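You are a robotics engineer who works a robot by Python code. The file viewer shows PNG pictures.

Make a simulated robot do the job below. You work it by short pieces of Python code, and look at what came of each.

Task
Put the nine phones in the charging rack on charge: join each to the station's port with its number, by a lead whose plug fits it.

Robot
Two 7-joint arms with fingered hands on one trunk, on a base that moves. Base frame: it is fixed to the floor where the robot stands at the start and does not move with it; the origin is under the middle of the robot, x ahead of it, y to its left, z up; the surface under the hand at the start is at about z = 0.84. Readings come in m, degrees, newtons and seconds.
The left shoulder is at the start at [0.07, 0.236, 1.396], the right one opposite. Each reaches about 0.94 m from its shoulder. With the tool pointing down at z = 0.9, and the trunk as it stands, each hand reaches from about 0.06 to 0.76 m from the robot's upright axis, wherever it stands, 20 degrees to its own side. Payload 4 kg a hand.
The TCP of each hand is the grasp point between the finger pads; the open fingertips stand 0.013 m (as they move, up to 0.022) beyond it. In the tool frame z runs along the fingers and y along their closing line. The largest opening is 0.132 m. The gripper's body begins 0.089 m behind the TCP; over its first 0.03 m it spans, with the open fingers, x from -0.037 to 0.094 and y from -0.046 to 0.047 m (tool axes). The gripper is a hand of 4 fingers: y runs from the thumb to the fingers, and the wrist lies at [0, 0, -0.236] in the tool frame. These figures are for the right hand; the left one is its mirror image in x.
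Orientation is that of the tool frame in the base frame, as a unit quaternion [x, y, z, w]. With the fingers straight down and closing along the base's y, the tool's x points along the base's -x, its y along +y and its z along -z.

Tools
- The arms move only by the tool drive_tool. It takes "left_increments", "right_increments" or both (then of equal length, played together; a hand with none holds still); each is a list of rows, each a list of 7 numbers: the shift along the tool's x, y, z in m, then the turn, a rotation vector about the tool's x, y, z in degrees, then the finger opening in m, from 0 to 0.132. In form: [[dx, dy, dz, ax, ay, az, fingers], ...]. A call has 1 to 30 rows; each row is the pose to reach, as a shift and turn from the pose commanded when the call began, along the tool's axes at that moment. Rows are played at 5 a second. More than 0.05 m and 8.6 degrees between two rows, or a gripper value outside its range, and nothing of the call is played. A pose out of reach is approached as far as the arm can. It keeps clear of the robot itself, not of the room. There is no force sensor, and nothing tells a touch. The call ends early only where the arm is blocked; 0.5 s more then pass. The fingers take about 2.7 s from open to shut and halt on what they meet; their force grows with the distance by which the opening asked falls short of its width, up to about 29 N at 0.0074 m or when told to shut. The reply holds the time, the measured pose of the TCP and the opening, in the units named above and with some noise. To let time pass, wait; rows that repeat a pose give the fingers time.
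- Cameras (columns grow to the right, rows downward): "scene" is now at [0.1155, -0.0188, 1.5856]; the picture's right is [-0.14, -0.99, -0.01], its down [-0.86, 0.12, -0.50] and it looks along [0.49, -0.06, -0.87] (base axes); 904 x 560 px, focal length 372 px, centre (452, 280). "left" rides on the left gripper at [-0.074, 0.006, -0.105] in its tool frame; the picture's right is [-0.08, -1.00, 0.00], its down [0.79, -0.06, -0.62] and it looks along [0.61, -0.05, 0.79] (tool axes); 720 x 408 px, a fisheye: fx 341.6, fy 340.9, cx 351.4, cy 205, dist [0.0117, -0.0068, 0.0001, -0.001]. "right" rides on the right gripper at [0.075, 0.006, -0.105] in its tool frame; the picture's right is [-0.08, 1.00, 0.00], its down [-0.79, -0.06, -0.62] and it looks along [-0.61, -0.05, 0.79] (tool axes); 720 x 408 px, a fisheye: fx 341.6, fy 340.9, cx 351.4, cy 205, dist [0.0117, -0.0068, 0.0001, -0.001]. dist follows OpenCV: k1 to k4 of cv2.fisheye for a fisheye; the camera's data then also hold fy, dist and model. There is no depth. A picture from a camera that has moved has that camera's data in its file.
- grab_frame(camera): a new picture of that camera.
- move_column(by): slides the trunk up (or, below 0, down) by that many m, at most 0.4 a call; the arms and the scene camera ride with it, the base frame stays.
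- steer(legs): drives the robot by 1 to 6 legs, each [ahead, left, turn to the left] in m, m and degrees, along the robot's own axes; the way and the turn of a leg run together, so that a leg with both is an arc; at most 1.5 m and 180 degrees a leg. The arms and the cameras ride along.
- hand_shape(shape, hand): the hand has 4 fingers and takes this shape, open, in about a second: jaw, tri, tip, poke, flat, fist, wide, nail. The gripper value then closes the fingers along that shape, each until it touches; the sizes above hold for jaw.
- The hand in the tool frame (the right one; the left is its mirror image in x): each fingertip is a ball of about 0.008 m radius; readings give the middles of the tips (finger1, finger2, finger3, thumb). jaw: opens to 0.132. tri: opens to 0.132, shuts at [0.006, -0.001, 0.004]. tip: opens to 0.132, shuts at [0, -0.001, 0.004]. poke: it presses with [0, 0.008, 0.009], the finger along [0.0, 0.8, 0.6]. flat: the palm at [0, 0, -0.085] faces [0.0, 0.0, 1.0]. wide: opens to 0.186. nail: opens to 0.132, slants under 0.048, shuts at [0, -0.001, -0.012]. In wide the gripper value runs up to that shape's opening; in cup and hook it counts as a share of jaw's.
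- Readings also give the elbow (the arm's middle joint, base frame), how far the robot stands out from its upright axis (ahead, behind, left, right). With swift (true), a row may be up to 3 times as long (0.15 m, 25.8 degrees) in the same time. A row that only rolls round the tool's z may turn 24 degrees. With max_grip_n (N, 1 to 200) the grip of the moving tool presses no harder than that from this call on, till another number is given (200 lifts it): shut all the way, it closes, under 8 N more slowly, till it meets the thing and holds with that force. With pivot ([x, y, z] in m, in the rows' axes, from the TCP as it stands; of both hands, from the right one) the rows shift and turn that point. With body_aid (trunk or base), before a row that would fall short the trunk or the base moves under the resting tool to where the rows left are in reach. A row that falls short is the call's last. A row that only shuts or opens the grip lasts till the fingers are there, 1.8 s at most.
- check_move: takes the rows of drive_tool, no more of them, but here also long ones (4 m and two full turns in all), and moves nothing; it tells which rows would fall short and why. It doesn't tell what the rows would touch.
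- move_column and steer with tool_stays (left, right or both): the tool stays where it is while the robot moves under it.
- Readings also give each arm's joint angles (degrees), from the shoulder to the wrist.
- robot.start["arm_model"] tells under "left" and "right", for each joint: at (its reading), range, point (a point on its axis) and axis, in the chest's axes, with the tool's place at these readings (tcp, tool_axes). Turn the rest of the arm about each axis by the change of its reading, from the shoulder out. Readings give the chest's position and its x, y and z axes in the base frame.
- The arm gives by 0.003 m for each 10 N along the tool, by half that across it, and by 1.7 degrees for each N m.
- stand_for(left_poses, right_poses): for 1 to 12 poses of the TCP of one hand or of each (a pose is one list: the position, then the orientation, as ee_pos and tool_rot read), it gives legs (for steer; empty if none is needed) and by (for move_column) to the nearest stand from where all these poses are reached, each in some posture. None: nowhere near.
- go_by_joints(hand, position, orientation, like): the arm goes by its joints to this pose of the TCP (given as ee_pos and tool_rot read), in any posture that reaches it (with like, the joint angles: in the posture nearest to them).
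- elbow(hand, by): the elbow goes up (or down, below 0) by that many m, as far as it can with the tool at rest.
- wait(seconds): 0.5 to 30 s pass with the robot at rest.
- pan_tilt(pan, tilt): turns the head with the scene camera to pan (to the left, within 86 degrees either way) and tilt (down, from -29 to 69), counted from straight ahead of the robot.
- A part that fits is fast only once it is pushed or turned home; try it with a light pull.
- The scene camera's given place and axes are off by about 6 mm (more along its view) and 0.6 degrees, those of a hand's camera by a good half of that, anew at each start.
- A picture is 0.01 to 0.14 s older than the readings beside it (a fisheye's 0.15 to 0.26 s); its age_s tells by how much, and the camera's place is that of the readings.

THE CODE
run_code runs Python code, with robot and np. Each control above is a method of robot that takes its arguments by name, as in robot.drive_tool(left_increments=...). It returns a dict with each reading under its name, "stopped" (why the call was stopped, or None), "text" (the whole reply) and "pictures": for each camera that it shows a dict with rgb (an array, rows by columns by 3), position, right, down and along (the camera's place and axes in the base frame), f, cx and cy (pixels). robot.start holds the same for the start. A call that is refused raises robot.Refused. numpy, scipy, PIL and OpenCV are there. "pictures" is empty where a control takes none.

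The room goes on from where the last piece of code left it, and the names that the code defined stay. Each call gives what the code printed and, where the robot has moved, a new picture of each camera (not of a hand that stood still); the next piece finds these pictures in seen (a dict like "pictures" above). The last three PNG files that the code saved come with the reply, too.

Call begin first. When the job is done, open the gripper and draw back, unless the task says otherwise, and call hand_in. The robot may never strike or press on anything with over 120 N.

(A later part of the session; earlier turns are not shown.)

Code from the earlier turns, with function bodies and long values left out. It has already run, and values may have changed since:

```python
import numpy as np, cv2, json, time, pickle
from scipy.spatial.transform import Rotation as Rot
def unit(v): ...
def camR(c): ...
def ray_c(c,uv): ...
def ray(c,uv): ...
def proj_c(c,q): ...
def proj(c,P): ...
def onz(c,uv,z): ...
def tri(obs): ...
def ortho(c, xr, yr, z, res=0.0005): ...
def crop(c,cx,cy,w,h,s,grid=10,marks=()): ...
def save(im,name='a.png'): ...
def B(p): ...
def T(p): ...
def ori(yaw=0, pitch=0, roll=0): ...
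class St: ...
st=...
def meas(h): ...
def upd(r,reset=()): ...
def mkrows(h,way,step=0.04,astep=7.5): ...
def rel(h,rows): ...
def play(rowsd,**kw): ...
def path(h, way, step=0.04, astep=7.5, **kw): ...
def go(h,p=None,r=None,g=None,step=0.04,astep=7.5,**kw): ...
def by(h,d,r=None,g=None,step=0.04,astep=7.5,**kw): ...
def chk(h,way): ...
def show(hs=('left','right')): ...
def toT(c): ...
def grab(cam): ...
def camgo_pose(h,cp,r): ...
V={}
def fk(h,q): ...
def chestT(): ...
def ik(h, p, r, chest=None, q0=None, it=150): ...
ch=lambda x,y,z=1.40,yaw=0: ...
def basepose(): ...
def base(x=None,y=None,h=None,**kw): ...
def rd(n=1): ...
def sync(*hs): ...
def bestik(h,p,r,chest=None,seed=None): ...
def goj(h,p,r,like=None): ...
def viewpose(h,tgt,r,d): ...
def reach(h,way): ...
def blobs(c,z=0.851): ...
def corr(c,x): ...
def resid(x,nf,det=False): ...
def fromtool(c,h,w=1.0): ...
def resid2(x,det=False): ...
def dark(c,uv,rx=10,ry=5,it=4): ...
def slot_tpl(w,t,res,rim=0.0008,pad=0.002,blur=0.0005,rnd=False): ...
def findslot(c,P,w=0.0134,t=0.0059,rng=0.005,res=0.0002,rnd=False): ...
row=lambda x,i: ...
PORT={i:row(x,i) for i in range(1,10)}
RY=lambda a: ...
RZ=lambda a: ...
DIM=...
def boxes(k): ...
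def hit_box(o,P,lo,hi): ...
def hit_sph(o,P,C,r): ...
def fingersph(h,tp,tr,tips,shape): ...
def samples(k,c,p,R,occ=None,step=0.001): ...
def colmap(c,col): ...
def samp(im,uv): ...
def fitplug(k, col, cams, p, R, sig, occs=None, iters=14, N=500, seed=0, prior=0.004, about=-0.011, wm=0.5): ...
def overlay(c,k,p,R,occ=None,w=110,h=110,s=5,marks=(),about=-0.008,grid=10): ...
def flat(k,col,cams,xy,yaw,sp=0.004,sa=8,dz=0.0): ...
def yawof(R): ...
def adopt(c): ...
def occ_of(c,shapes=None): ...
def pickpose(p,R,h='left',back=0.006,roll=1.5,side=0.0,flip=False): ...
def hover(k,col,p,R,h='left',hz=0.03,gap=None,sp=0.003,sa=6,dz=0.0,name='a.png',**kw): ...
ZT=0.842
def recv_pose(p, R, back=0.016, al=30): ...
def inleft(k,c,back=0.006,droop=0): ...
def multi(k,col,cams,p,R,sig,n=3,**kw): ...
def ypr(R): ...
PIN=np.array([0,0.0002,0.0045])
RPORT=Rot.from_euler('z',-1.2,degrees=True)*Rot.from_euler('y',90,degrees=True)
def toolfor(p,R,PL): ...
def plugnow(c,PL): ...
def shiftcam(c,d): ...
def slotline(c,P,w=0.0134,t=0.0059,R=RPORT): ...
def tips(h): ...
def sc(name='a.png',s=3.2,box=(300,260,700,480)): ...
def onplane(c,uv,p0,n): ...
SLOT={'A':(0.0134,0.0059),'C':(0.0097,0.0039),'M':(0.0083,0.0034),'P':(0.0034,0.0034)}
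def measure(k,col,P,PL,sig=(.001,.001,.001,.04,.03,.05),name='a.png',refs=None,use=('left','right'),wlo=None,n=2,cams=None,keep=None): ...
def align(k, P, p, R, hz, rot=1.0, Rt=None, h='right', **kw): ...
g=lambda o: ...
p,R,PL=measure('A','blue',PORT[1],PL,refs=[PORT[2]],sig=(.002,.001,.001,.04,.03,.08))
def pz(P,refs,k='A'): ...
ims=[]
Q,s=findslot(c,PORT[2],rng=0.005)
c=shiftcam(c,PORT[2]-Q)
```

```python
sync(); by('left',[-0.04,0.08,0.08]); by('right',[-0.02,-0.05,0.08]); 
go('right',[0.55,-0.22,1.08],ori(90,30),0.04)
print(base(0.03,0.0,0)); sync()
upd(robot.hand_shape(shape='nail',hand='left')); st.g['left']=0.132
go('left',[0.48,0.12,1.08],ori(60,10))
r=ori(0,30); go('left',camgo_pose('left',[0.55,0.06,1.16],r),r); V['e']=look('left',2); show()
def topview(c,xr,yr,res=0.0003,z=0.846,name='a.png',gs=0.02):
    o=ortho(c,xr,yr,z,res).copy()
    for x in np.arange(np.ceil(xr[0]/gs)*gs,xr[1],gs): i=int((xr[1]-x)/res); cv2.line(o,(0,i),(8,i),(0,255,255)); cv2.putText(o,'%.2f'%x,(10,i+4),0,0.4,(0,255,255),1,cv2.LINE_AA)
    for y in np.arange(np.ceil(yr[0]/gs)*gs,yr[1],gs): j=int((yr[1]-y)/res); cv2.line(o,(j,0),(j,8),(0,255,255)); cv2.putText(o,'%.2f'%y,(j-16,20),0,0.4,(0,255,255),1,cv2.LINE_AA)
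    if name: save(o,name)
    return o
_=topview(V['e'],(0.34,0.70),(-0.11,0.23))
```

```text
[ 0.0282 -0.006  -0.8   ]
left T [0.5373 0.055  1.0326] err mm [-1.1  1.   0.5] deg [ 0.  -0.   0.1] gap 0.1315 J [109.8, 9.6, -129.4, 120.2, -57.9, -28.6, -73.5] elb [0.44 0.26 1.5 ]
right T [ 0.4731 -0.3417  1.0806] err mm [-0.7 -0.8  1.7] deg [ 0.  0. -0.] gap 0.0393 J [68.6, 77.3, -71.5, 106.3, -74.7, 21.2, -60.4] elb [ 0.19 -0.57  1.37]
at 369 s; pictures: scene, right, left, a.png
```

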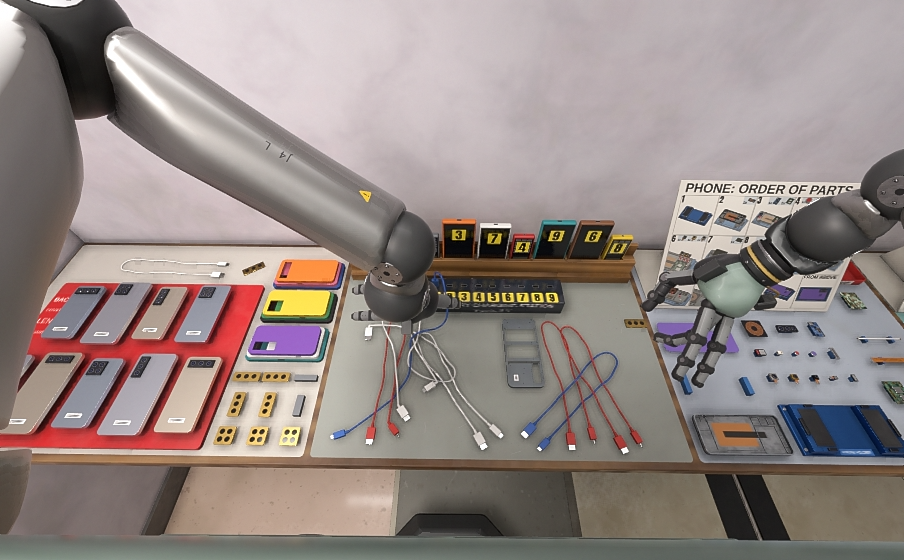

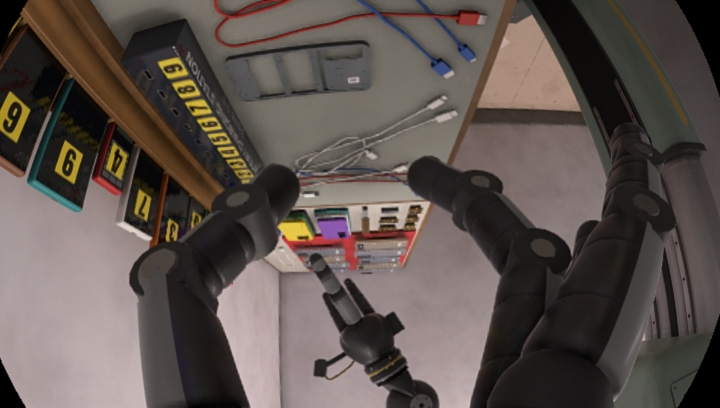

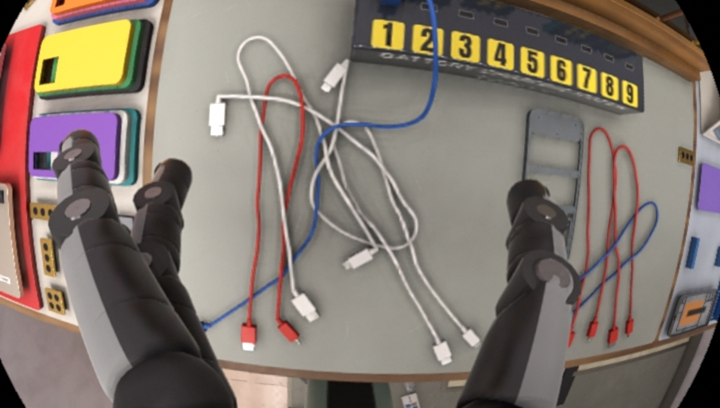

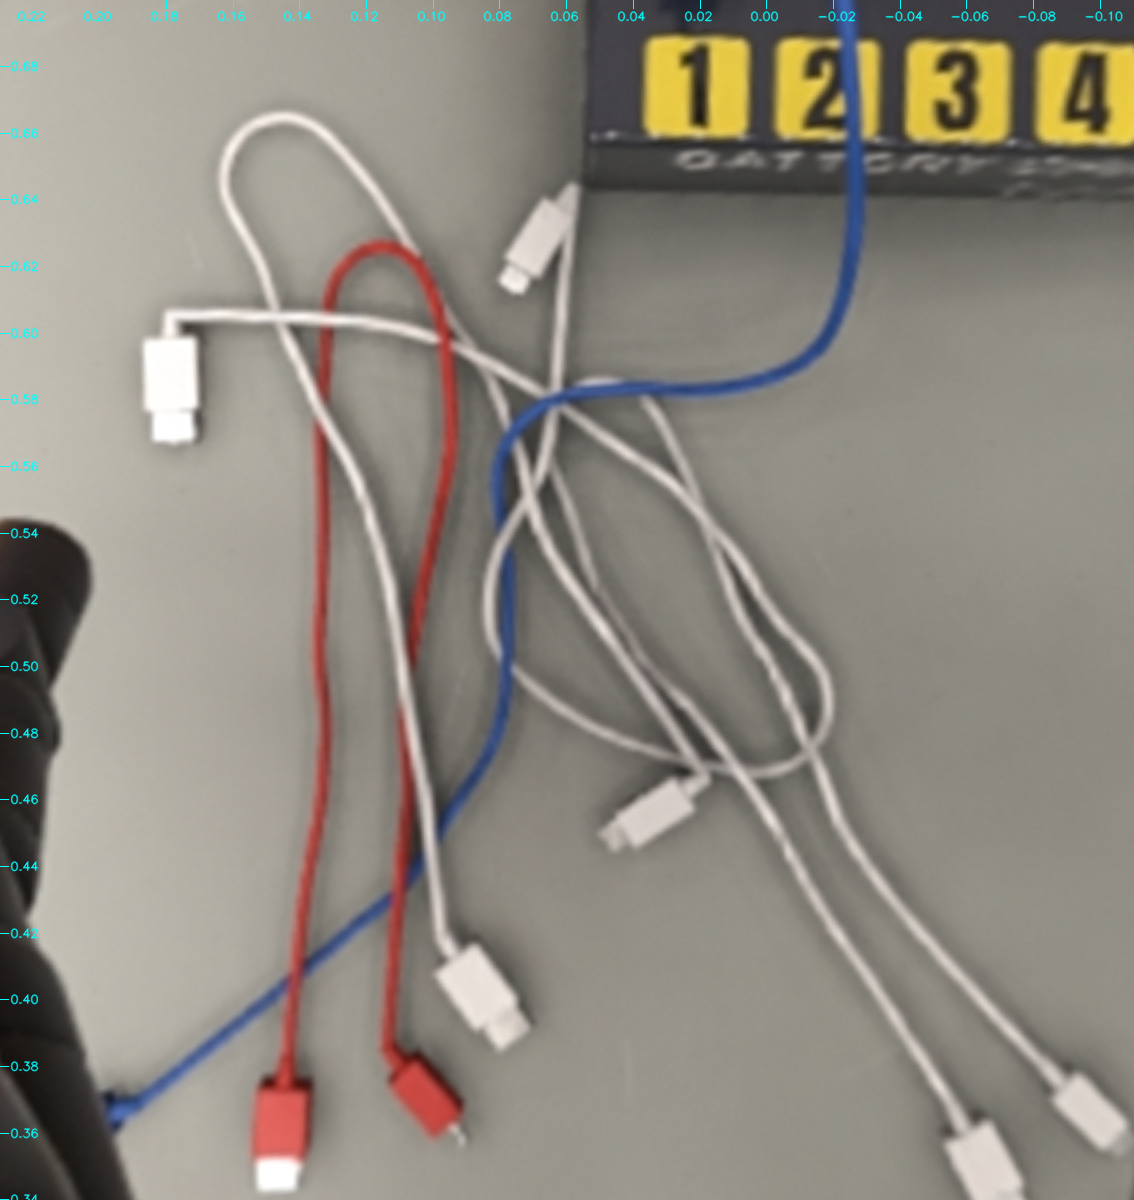

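```python
sync(); go('left',[0.45,0.10,1.0],ori(120,0),0.02)
for gg in (0.004,0.001):
    go('left',g=gg); upd(robot.wait(seconds=2)); print(gg,tips('left'))
go('left',g=0.025)
p,R,s=flat('A','white',[V['e']],(0.403,0.086),222); print(p,yawof(R),s)
go('left',[0.40,0.085,0.95],ori(yawof(R),0))
p,R=hover('A','white',p,R,roll=4); show('left')
```

```text
0.004 (0.0041, [[-24, 102, -12], [0, 9, -12], [24, 99, -9], [0, -12, -12]])
0.001 (0.0002, [[-24, 80, 3], [0, 5, -11], [22, 77, 4], [0, -8, -13]])
[0.394  0.0807 0.846 ] -145.67751931481115 1.0471567256210201
plug [0.393  0.0792 0.846 ] -144.0 score 0.98 moved [-0.9 -1.6 -0. ]
left T [0.3978 0.0831 0.872 ] err mm [-1.7 -0.2  0. ] deg [-0.1 -0.  -0.2] gap 0.0232 J [75.9, 26.3, -117.7, 111.8, -58.2, -25.9, 115.8] elb [0.41 0.36 1.31]
at 385 s; pictures: scene, left, a.png
```

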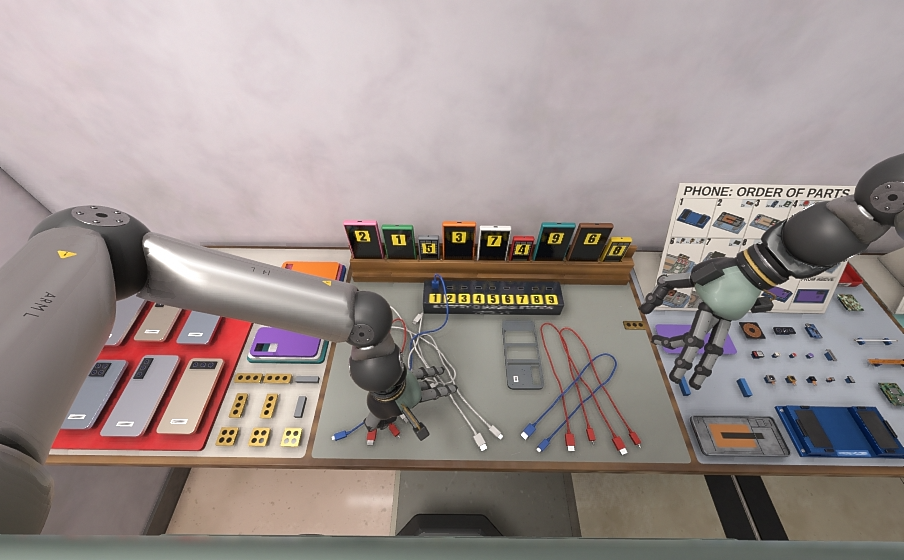

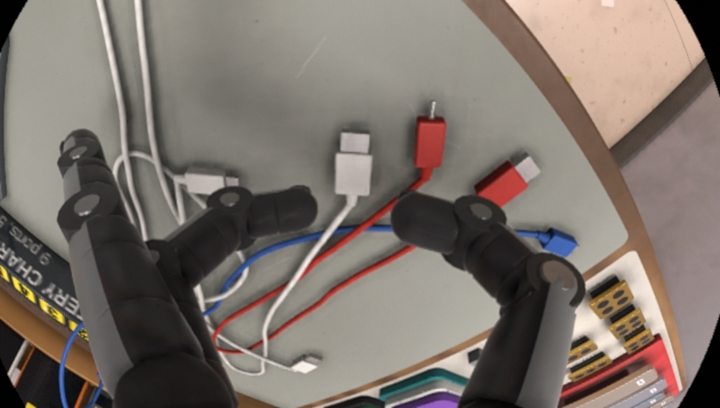

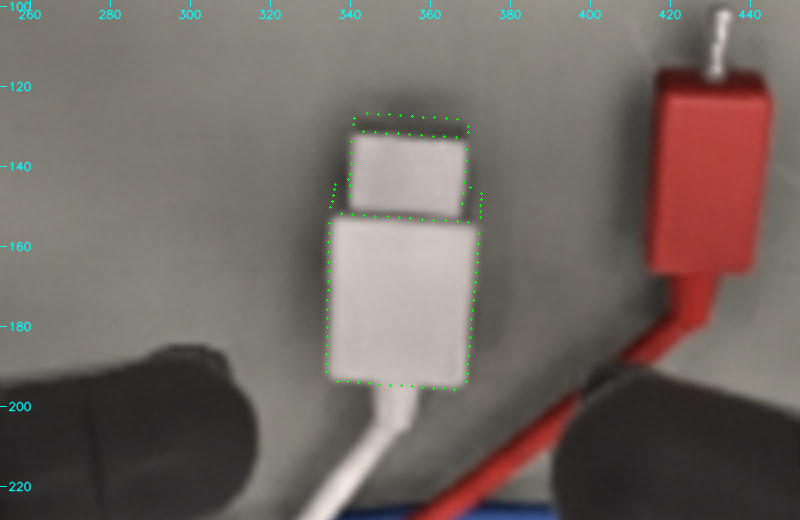

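```python
src=r'''
def shape(h,s,g=None):
    if st.r[h+'_shape']!=s: upd(robot.hand_shape(shape=s,hand=h)); st.g[h]=0.132
    if g is not None: go(h,g=g)
def slide(k,p,R,xy,dyaw=0,side=-90,h='left',press=0.002):
    c0=p+R.apply([-0.011,0,0]); yw=yawof(R)+side; top=ZT+DIM[k]['H']+0.0125
    while yw<-60: yw+=360
    sync(h); by(h,[0,0,max(0,0.93-T(meas(h)[0])[2])]); shape(h,'tip'); 
    go(h,[c0[0],c0[1],0.92],ori(yw,0),0.003); sync(h); go(h,[c0[0],c0[1],top+0.008],ori(yw,0)); adopt(look(h))
    go(h,[c0[0],c0[1],top-press],ori(yw,0),step=0.003); print('press',np.round(T(meas(h)[0]-st.cmd[h][0])*1000,1))
    go(h,[xy[0],xy[1],top-press],ori(yw+dyaw,0),step=0.008,astep=5); by(h,[0,0,0.05],step=0.02)
    Rn=Rot.from_euler('z',dyaw,degrees=True)*R
    return np.array([xy[0],xy[1],p[2]])+Rn.apply([0.011,0,0]),Rn
def topview(c,xr,yr,res=0.0003,z=0.846,name='a.png',gs=0.02):
    o=ortho(c,xr,yr,z,res).copy()
    for x in np.arange(np.ceil(xr[0]/gs)*gs,xr[1],gs): i=int((xr[1]-x)/res); cv2.line(o,(0,i),(8,i),(0,255,255)); cv2.putText(o,'%.2f'%x,(10,i+4),0,0.4,(0,255,255),1,cv2.LINE_AA)
    for y in np.arange(np.ceil(yr[0]/gs)*gs,yr[1],gs): j=int((yr[1]-y)/res); cv2.line(o,(j,0),(j,8),(0,255,255)); cv2.putText(o,'%.2f'%y,(j-16,20),0,0.4,(0,255,255),1,cv2.LINE_AA)
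    if name: save(o,name)
    return o
'''
open('lib13.py','w').write(src); exec(src)
p,R=slide('A',p,R,(0.392,0.045),dyaw=-10)
shape('left','nail',0.025); go('left',[0.39,0.045,0.92],ori(yawof(R),0))
p,R=hover('A','white',p,R,roll=4,sp=0.006,sa=12); show('left')
```

```text
press [ 0.3 -0.4  3.8]
plug [0.3967 0.0474 0.846 ] -151.4 score 0.04 moved [14.6  7.2  0. ]
left T [0.3856 0.0431 0.8737] err mm [-2.3  1.2  1.7] deg [-0.1 -0.2 -0.3] gap 0.0262 J [76.0, 20.1, -116.2, 111.6, -61.1, -25.4, 114.1] elb [0.43 0.32 1.3 ]
at 403 s; pictures: scene, left, a.png
```

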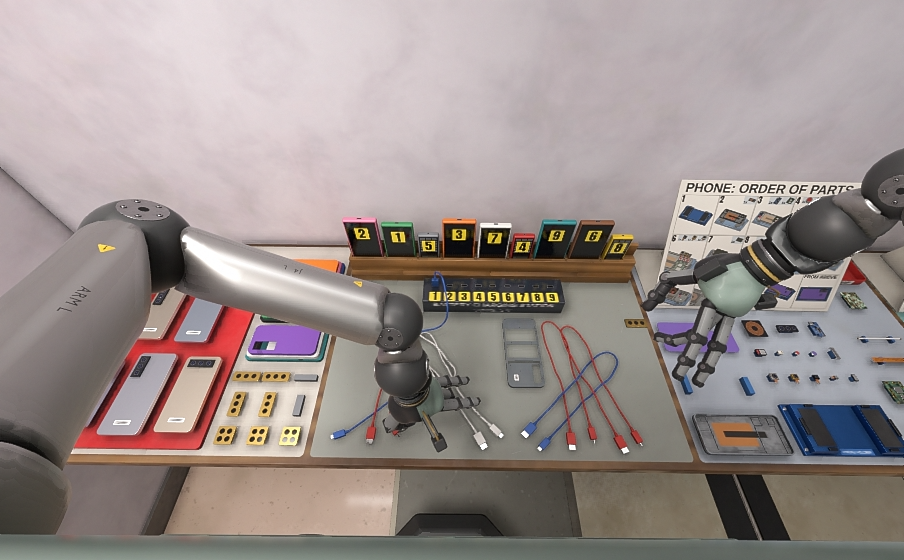

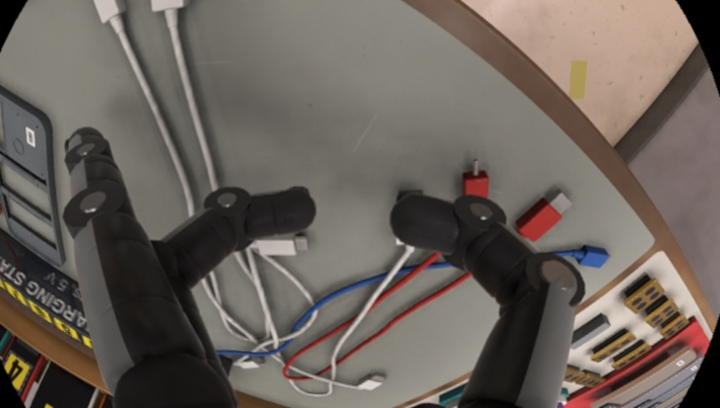

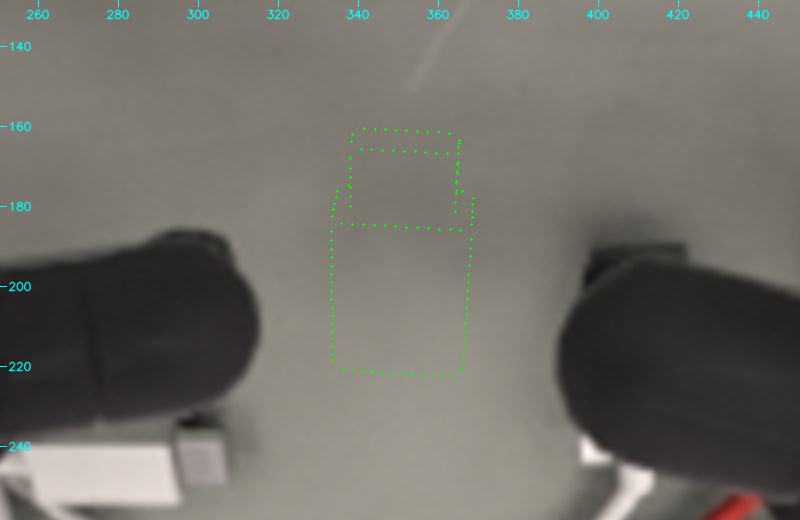

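```python
src=r'''
def pick(k,p,R,h='left',force=6,g=None,over=0.0018,name='b.png',lift=0.03,**kw):
    adopt(st.c); q,r=pickpose(p,R,h,**kw); g=(0.004 if k=='A' else 0.002) if g is None else g
    go(h,q+[0,0,0.849],r,step=0.01); c=look(h); adopt(c)
    go(h,q+[0,0,0.840-over],r,step=0.004); rd(); print('down',np.round(T(meas(h)[0]-st.cmd[h][0])*1000,1),T(meas(h)[0]),tips(h))
    c0=grab(h)
    go(h,g=g,max_grip_n=force); rd(); print('shut',tips(h)); c1=grab(h)
    by(h,[0,0,lift],step=0.008); c2=look(h); print('lifted',tips(h))
    if name: save(np.hstack([crop(c,352,205,130,110,3,0) for c in (c0,c1,c2)]),name)
    return st.r[h+'_finger_gap']
'''
open('lib14.py','w').write(src); exec(src)
sync(); by('left',[0,0,0.08])
p,R,s=flat('A','white',[V['e']],(0.588,0.178),181); print(p,yawof(R),s)
go('left',[0.55,0.18,0.96],ori(yawof(R),0))
p,R=hover('A','white',p,R,roll=3); show('left')
```

```text
[0.5768 0.1787 0.846 ] -174.80000187932276 1.1450898266780065
plug [0.573  0.1771 0.846 ] -178.4 score 0.78 moved [-3.8 -1.6 -0. ]
left T [0.5855 0.1816 0.8688] err mm [ 2.6  3.3 -3.2] deg [ 0.1 -0.   0.3] gap 0.0262 J [82.1, 28.2, -118.8, 79.1, -54.1, 0.2, 58.5] elb [0.42 0.37 1.34]
at 407 s; pictures: scene, left, a.png
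```

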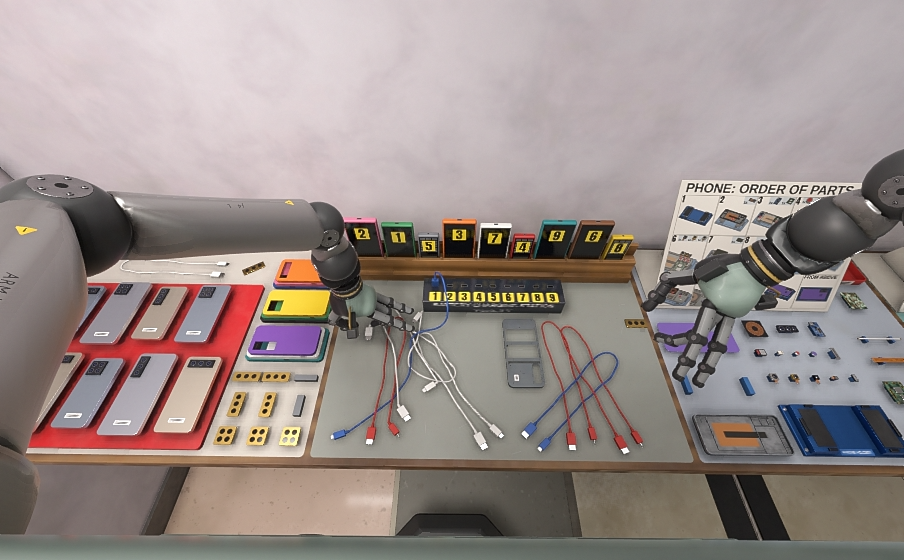

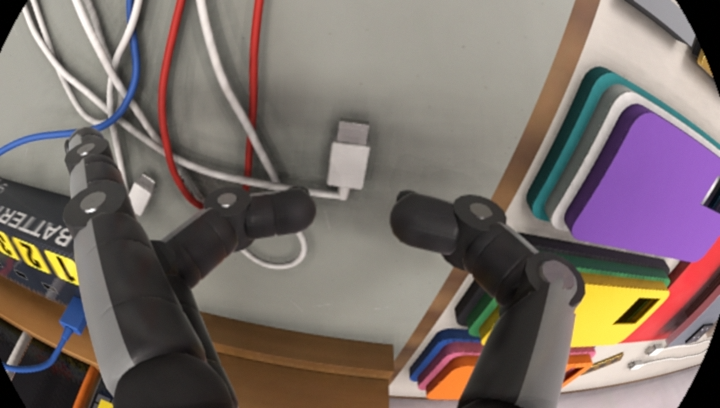

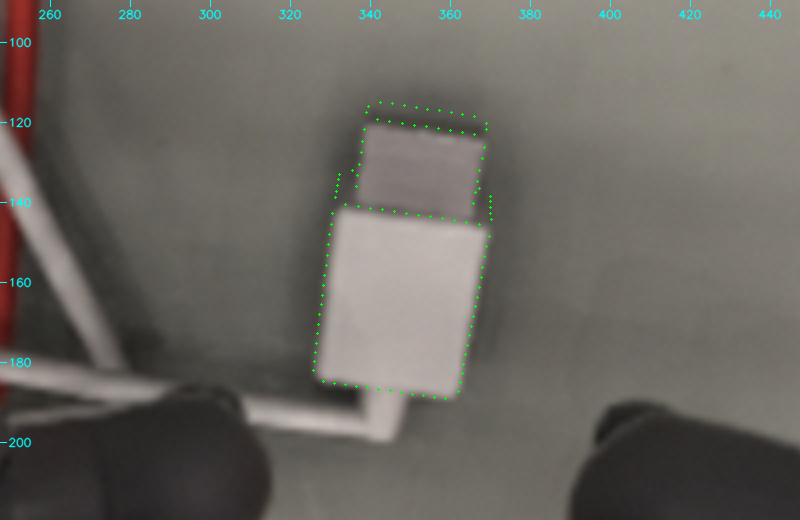

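```python
pick('A',p,R,roll=3,back=0.005)
```

```text
down [-1.   0.4  0.7] [0.5771 0.1766 0.8389] (0.0262, [[-22, 101, -12], [0, 21, -12], [23, 101, -11], [0, -22, -12]])
shut (0.0108, [[-23, 94, -4], [1, 12, -11], [23, 92, -4], [1, -16, -13]])
lifted (0.0099, [[-23, 85, 1], [1, 12, -11], [24, 78, 3], [1, -16, -13]])
at 414 s; pictures: scene, left, b.png
```

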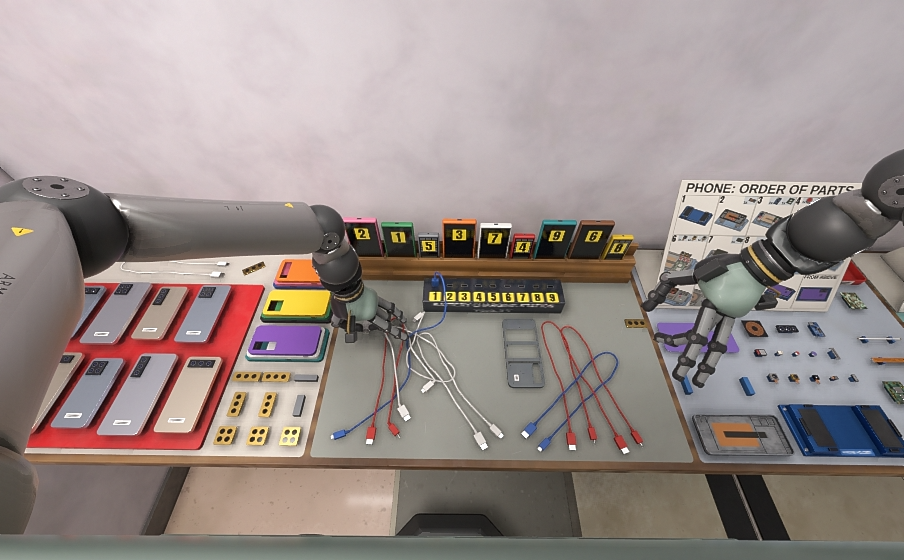

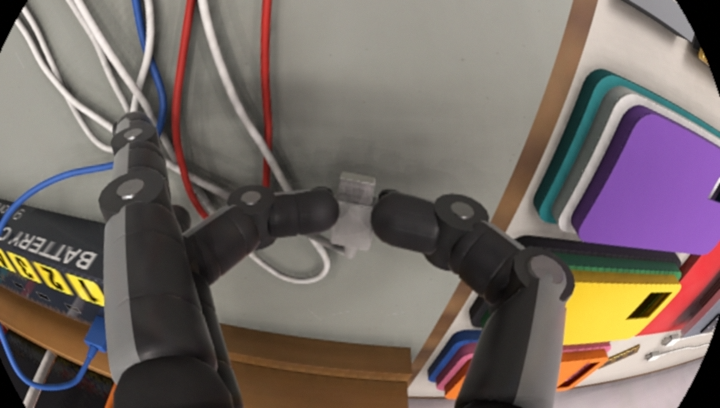

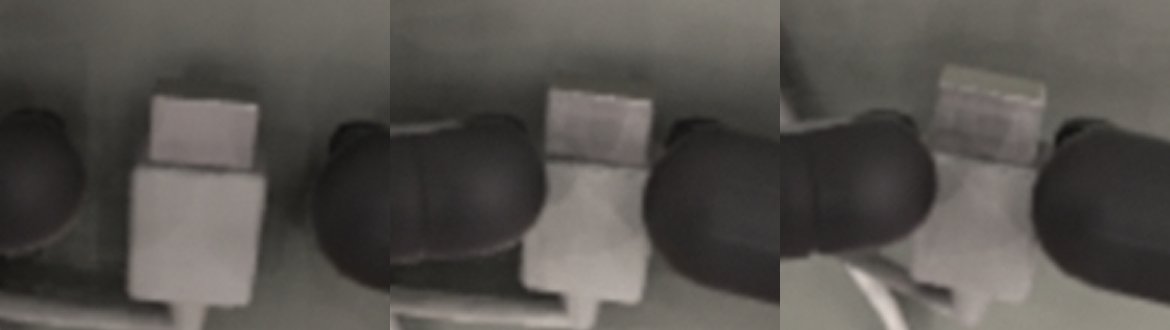

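```python
path('left',[([0.57,0.175,0.90],ori(130,0),None),([0.56,0.17,0.95],ori(105,0),None)],step=0.01,astep=6); c0=look('left'); print(tips('left'))
path('left',[([0.54,0.17,1.07],ori(95,0),None)],step=0.012); c1=look('left'); print(tips('left'))
save(np.hstack([crop(c,352,205,130,110,3,0) for c in (c0,c1)]),'b.png')
_=sc(box=(280,240,560,470),s=3)
```

```text
(0.0099, [[-23, 85, 1], [1, 12, -11], [24, 78, 3], [1, -16, -13]])
(0.0099, [[-23, 85, 1], [1, 12, -11], [24, 78, 3], [1, -16, -13]])
at 422 s; pictures: scene, left, b.png, a.png
```

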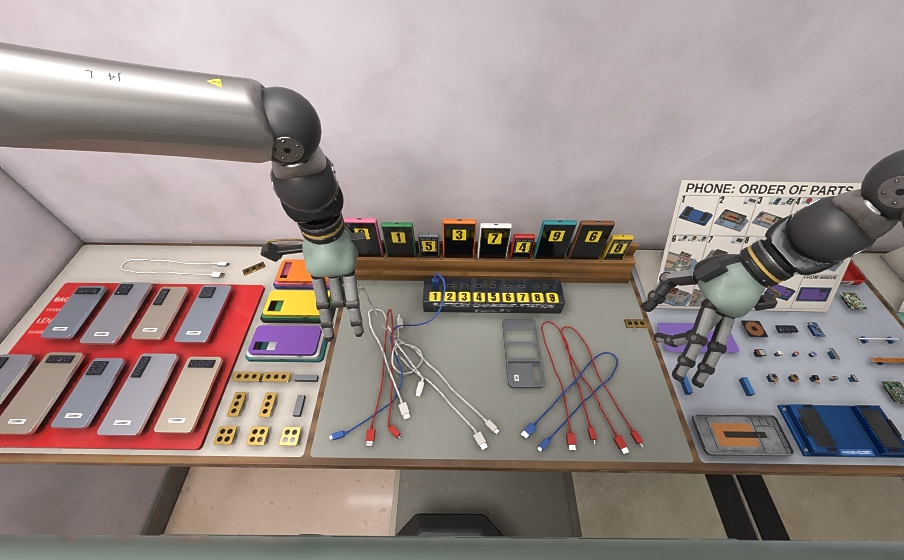

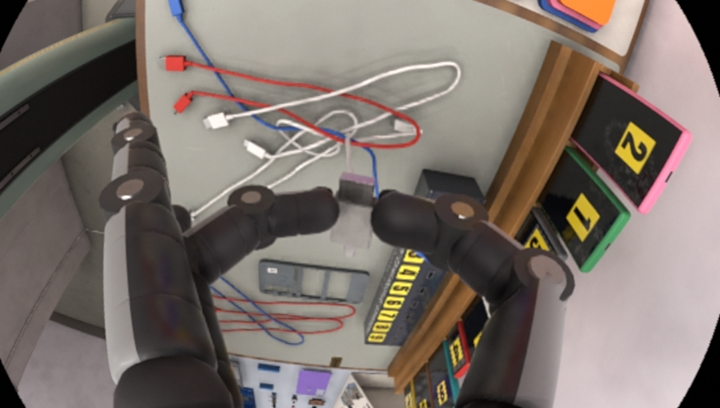

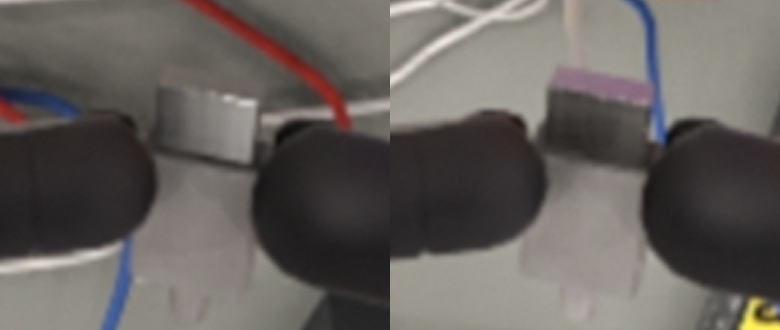

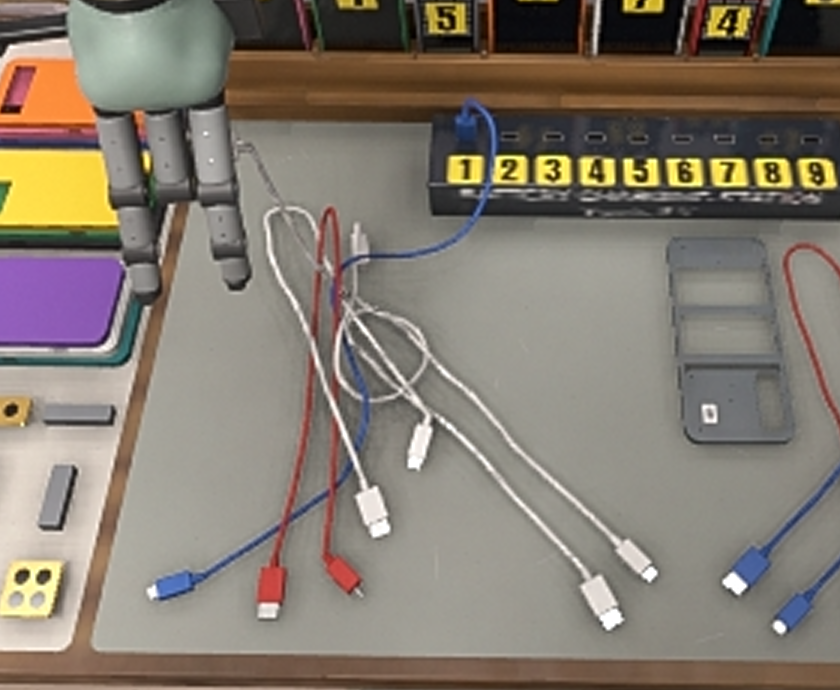

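```python
def simpath(h,way,chest,q=None):
    q=np.array(q if q is not None else st.r[h+'_joint angles'],float); p0,r0=way[0]; out=[]
    for p1,r1 in way[1:]:
        worst=(0,999)
        for t in np.linspace(0,1,6)[1:]:
            r=r0*Rot.from_rotvec((r0.inv()*r1).as_rotvec()*t); q,e,m=ik(h,np.array(p0)+(np.array(p1)-p0)*t,r,chest,q,25); worst=(max(worst[0],e),min(worst[1],m))
        out.append((worst,q.astype(int).tolist())); p0,r0=p1,r1
    return out
for bx,by_,bz in ((0.03,0,1.4),(-0.12,0,1.4),(-0.12,0,1.46),(-0.05,-0.15,1.46),(-0.12,0.1,1.46)):
    for yw,pt in ((0,70),(-30,60),(30,60),(0,45)):
        o=simpath('left',[((0.54,0.17,1.07),ori(95,0)),((0.55,0.1,1.15),ori(yw,20)),((0.55,0.08,1.42),ori(yw,pt))],ch(bx,by_,bz))
        print(bx,by_,bz,yw,pt,o[0][0],o[1])
```

```text
0.03 0 1.4 0 70 (0, 19) ((0, 5), [159, 12, -115, 139, -74, -19, -55])
0.03 0 1.4 -30 60 (0, 20) ((0, 7), [139, 51, -100, 137, -57, -11, -116])
0.03 0 1.4 30 60 (0, 18) ((0, 6), [164, -8, -119, 116, -78, 15, -47])
0.03 0 1.4 0 45 (0, 19) ((0, 14), [155, 22, -110, 123, -70, 9, -81])
-0.12 0 1.4 0 70 (0, 19) ((0, 19), [139, 19, -118, 113, -65, -31, -88])
-0.12 0 1.4 -30 60 (0, 20) ((0, 27), [129, 43, -107, 110, -44, -9, -138])
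-0.12 0 1.4 30 60 (0, 18) ((0, 9), [146, -10, -130, 88, -75, 5, -67])
-0.12 0 1.4 0 45 (0, 19) ((0, 19), [142, 17, -117, 95, -65, 4, -102])
-0.12 0 1.46 0 70 (0, 19) ((0, 18), [132, 18, -119, 116, -66, -40, -84])
-0.12 0 1.46 -30 60 (0, 20) ((0, 27), [123, 45, -108, 114, -40, -16, -141])
-0.12 0 1.46 30 60 (0, 19) ((0, 8), [141, -11, -131, 91, -76, -1, -61])
-0.12 0 1.46 0 45 (0, 19) ((0, 20), [136, 18, -117, 100, -64, -4, -99])
-0.05 -0.15 1.46 0 70 (0, 18) ((0, 7), [134, 53, -115, 137, -67, -45, -102])
-0.05 -0.15 1.46 -30 60 (0, 17) ((0, 17), [125, 74, -104, 126, -45, -6, -155])
-0.05 -0.15 1.46 30 60 (0, 18) ((0, 9), [151, 12, -134, 122, -75, -11, -55])
-0.05 -0.15 1.46 0 45 (0, 18) ((0, 15), [142, 46, -117, 122, -69, -7, -107])
-0.12 0.1 1.46 0 70 (0, 19) ((0, 15), [134, -1, -119, 104, -69, -32, -75])
-0.12 0.1 1.46 -30 60 (0, 20) ((0, 28), [122, 28, -107, 108, -42, -20, -130])
-0.12 0.1 1.46 30 60 (0, 12) ((0.0079, 0), [134, -23, -126, 71, -83, 3, -67])
-0.12 0.1 1.46 0 45 (0, 19) ((0, 20), [135, 2, -116, 89, -64, 0, -93])
at 422 s; pictures: none, as the robot has not moved
```

```python
print(base(-0.10,0.0,0,tool_stays='left')); print(tips('left'))
way=[([0.55,0.11,1.14],ori(10,20),None),([0.55,0.09,1.27],ori(0,45),None)]
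print(chk('left',way+[([0.55,0.08,1.42],ori(0,55),None)]))
path('left',way,step=0.012,astep=6); print(tips('left')); show('left')
robot.pan_tilt(pan=0,tilt=48)
_=sc(box=(320,200,560,430),s=4)
```

```text
[-0.0974  0.0058 -0.5   ]
(0.0099, [[-23, 85, 1], [1, 12, -11], [24, 78, 3], [1, -16, -13]])
every row is in reach
left fingertips at the last pose, as now bent (base frame): [[0.586, -0.006, 1.438], [0.543, -0.068, 1.426], [0.561, -0.006, 1.399], [0.533, -0.095, 1.428]]
(0.0099, [[-23, 85, 1], [1, 12, -11], [24, 78, 3], [0, -15, -13]])
left T [0.5478 0.0912 1.2696] err mm [-2.2  1.2 -0.4] deg [ 0.1  0.1 -0. ] gap 0.0099 J [133.0, 20.5, -124.5, 112.4, -58.1, -14.6, -91.1] elb [0.23 0.33 1.61]
at 432 s; pictures: scene, right, left, a.png
```

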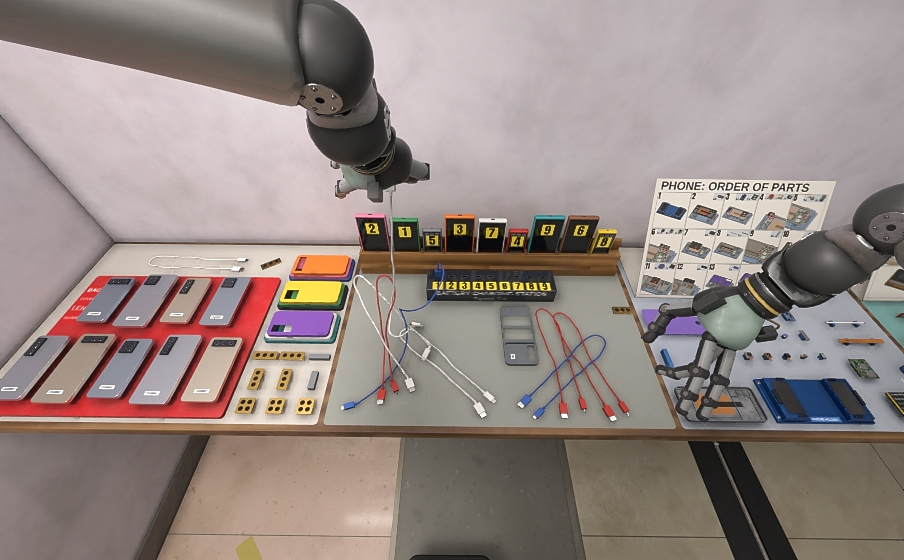

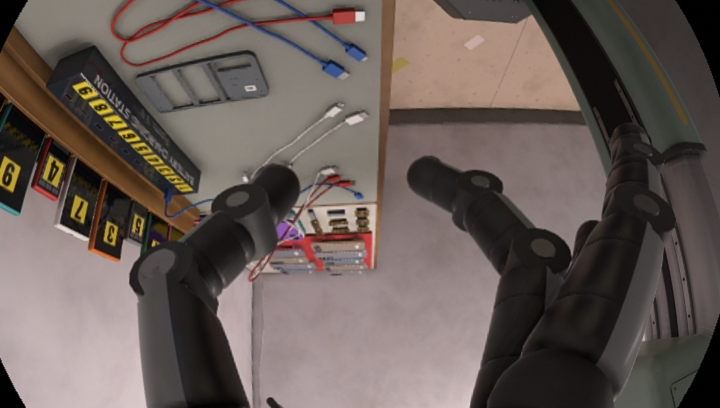

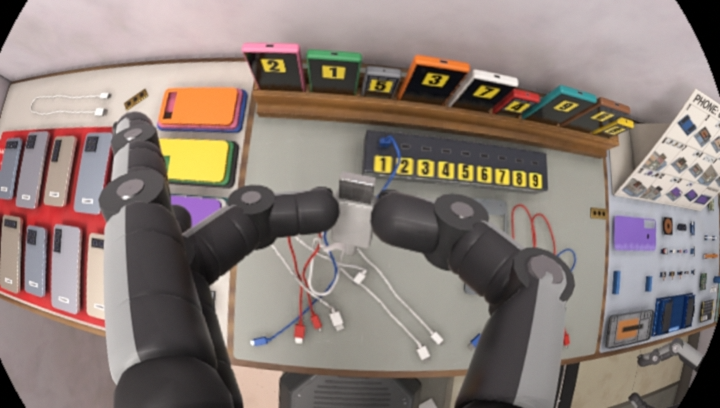

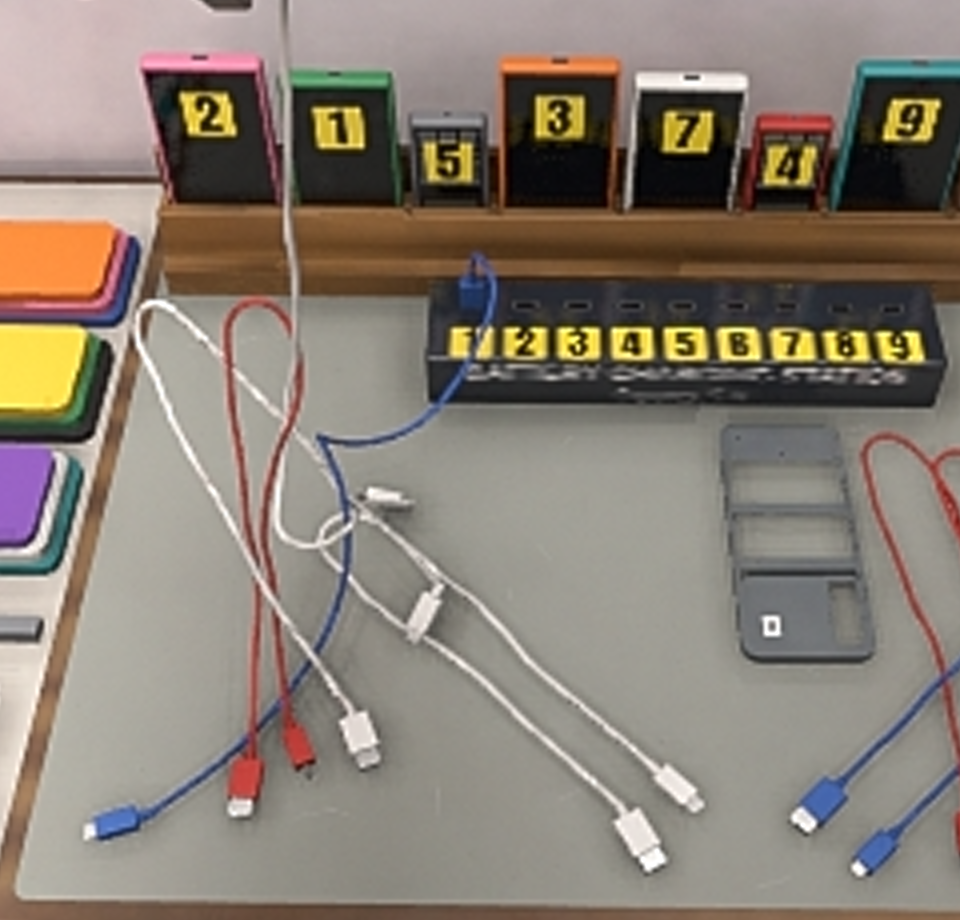

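```python
path('left',[([0.55,0.085,1.43],ori(0,55),None)],step=0.012); print(tips('left')); show('left')
_=sc(box=(320,200,560,430),s=4)
```

```text
(0.0099, [[-23, 85, 1], [1, 12, -11], [24, 78, 3], [0, -15, -13]])
left T [0.5494 0.0845 1.4313] err mm [-0.6 -0.5  1.3] deg [-0.4 -0.3 -0.2] gap 0.0099 J [146.6, 22.0, -118.5, 109.9, -63.3, -8.1, -93.6] elb [0.18 0.34 1.67]
at 437 s; pictures: scene, left, a.png
```

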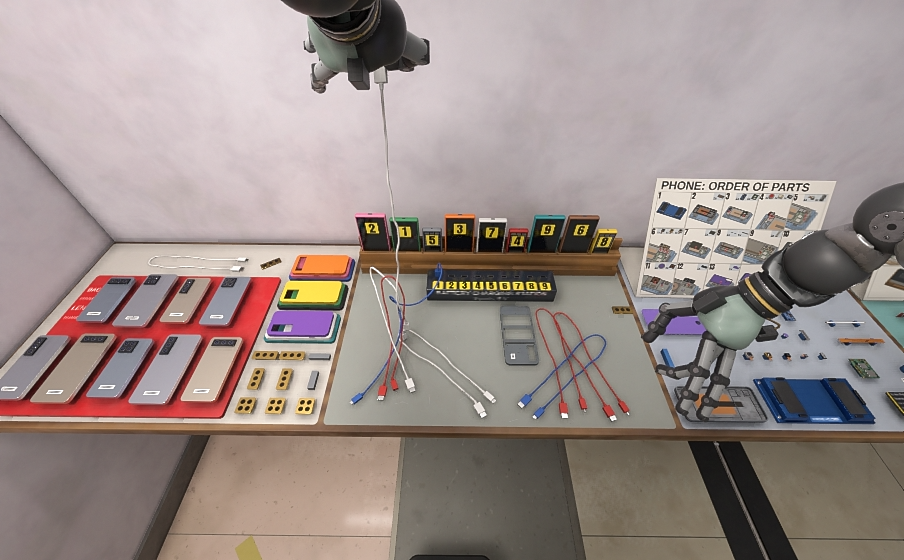

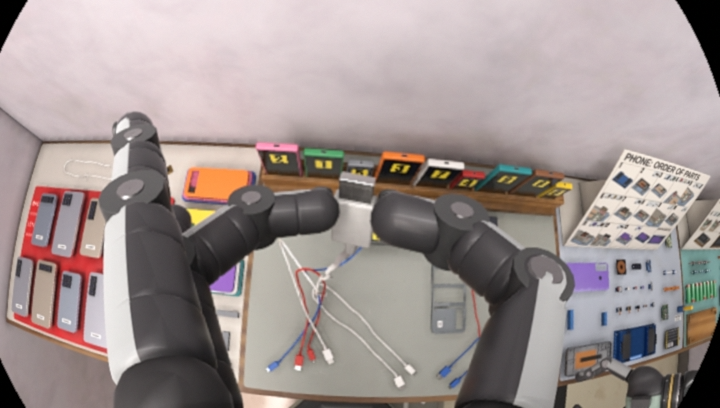

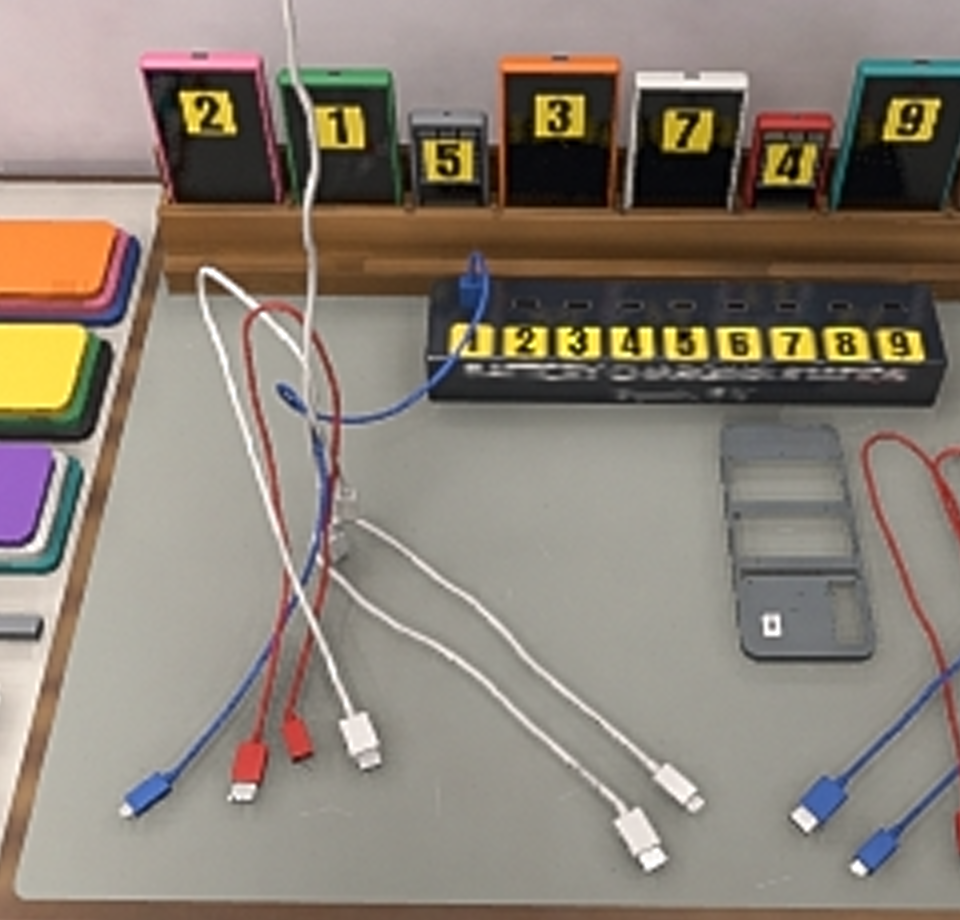

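```python
sync('right'); r=ori(90,25); go('right',viewpose('right',[0.53,0.09,0.93],r,0.30),r,0.132); c=look('right'); show('right')
save(np.rot90(crop(c,352,204,400,408,2.4,0),2))
```

```text
right T [ 0.52   -0.0643  1.0063] err mm [-1.8  0.7  4.3] deg [ 0.1 -0.1  0.1] gap 0.1311 J [74.7, 25.4, -81.2, 69.4, -70.3, 5.2, -49.6] elb [ 0.28 -0.36  1.32]
at 442 s; pictures: scene, right, a.png
```

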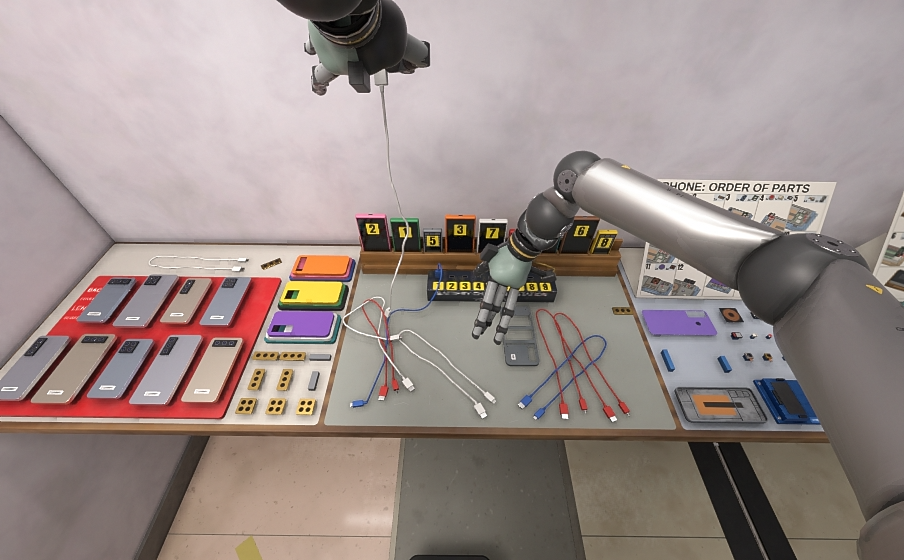

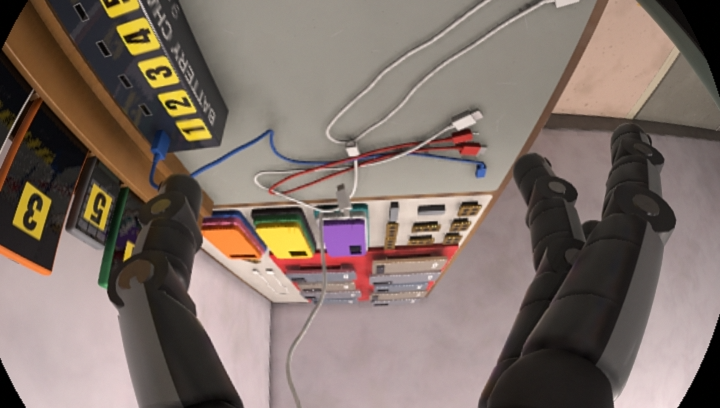

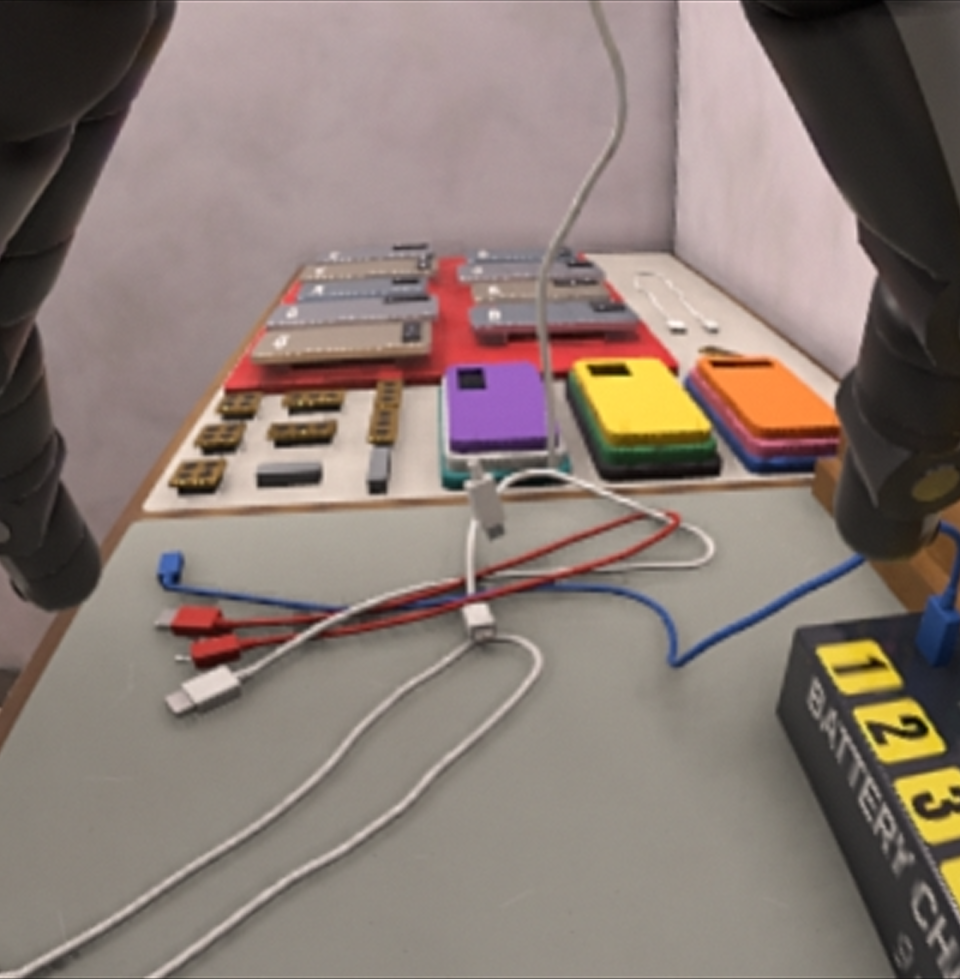

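```python
c0=c
path('left',[([0.57,0.06,1.47],ori(0,58),None)],step=0.012); upd(robot.wait(seconds=2)); c=look('right'); print(tips('left'))
save(np.hstack([np.rot90(crop(x,335,210,180,200,4,0),2) for x in (c0,c)]))
```

```text
(0.0099, [[-23, 85, 1], [1, 12, -11], [24, 78, 3], [0, -15, -13]])
at 448 s; pictures: scene, left, a.png
```

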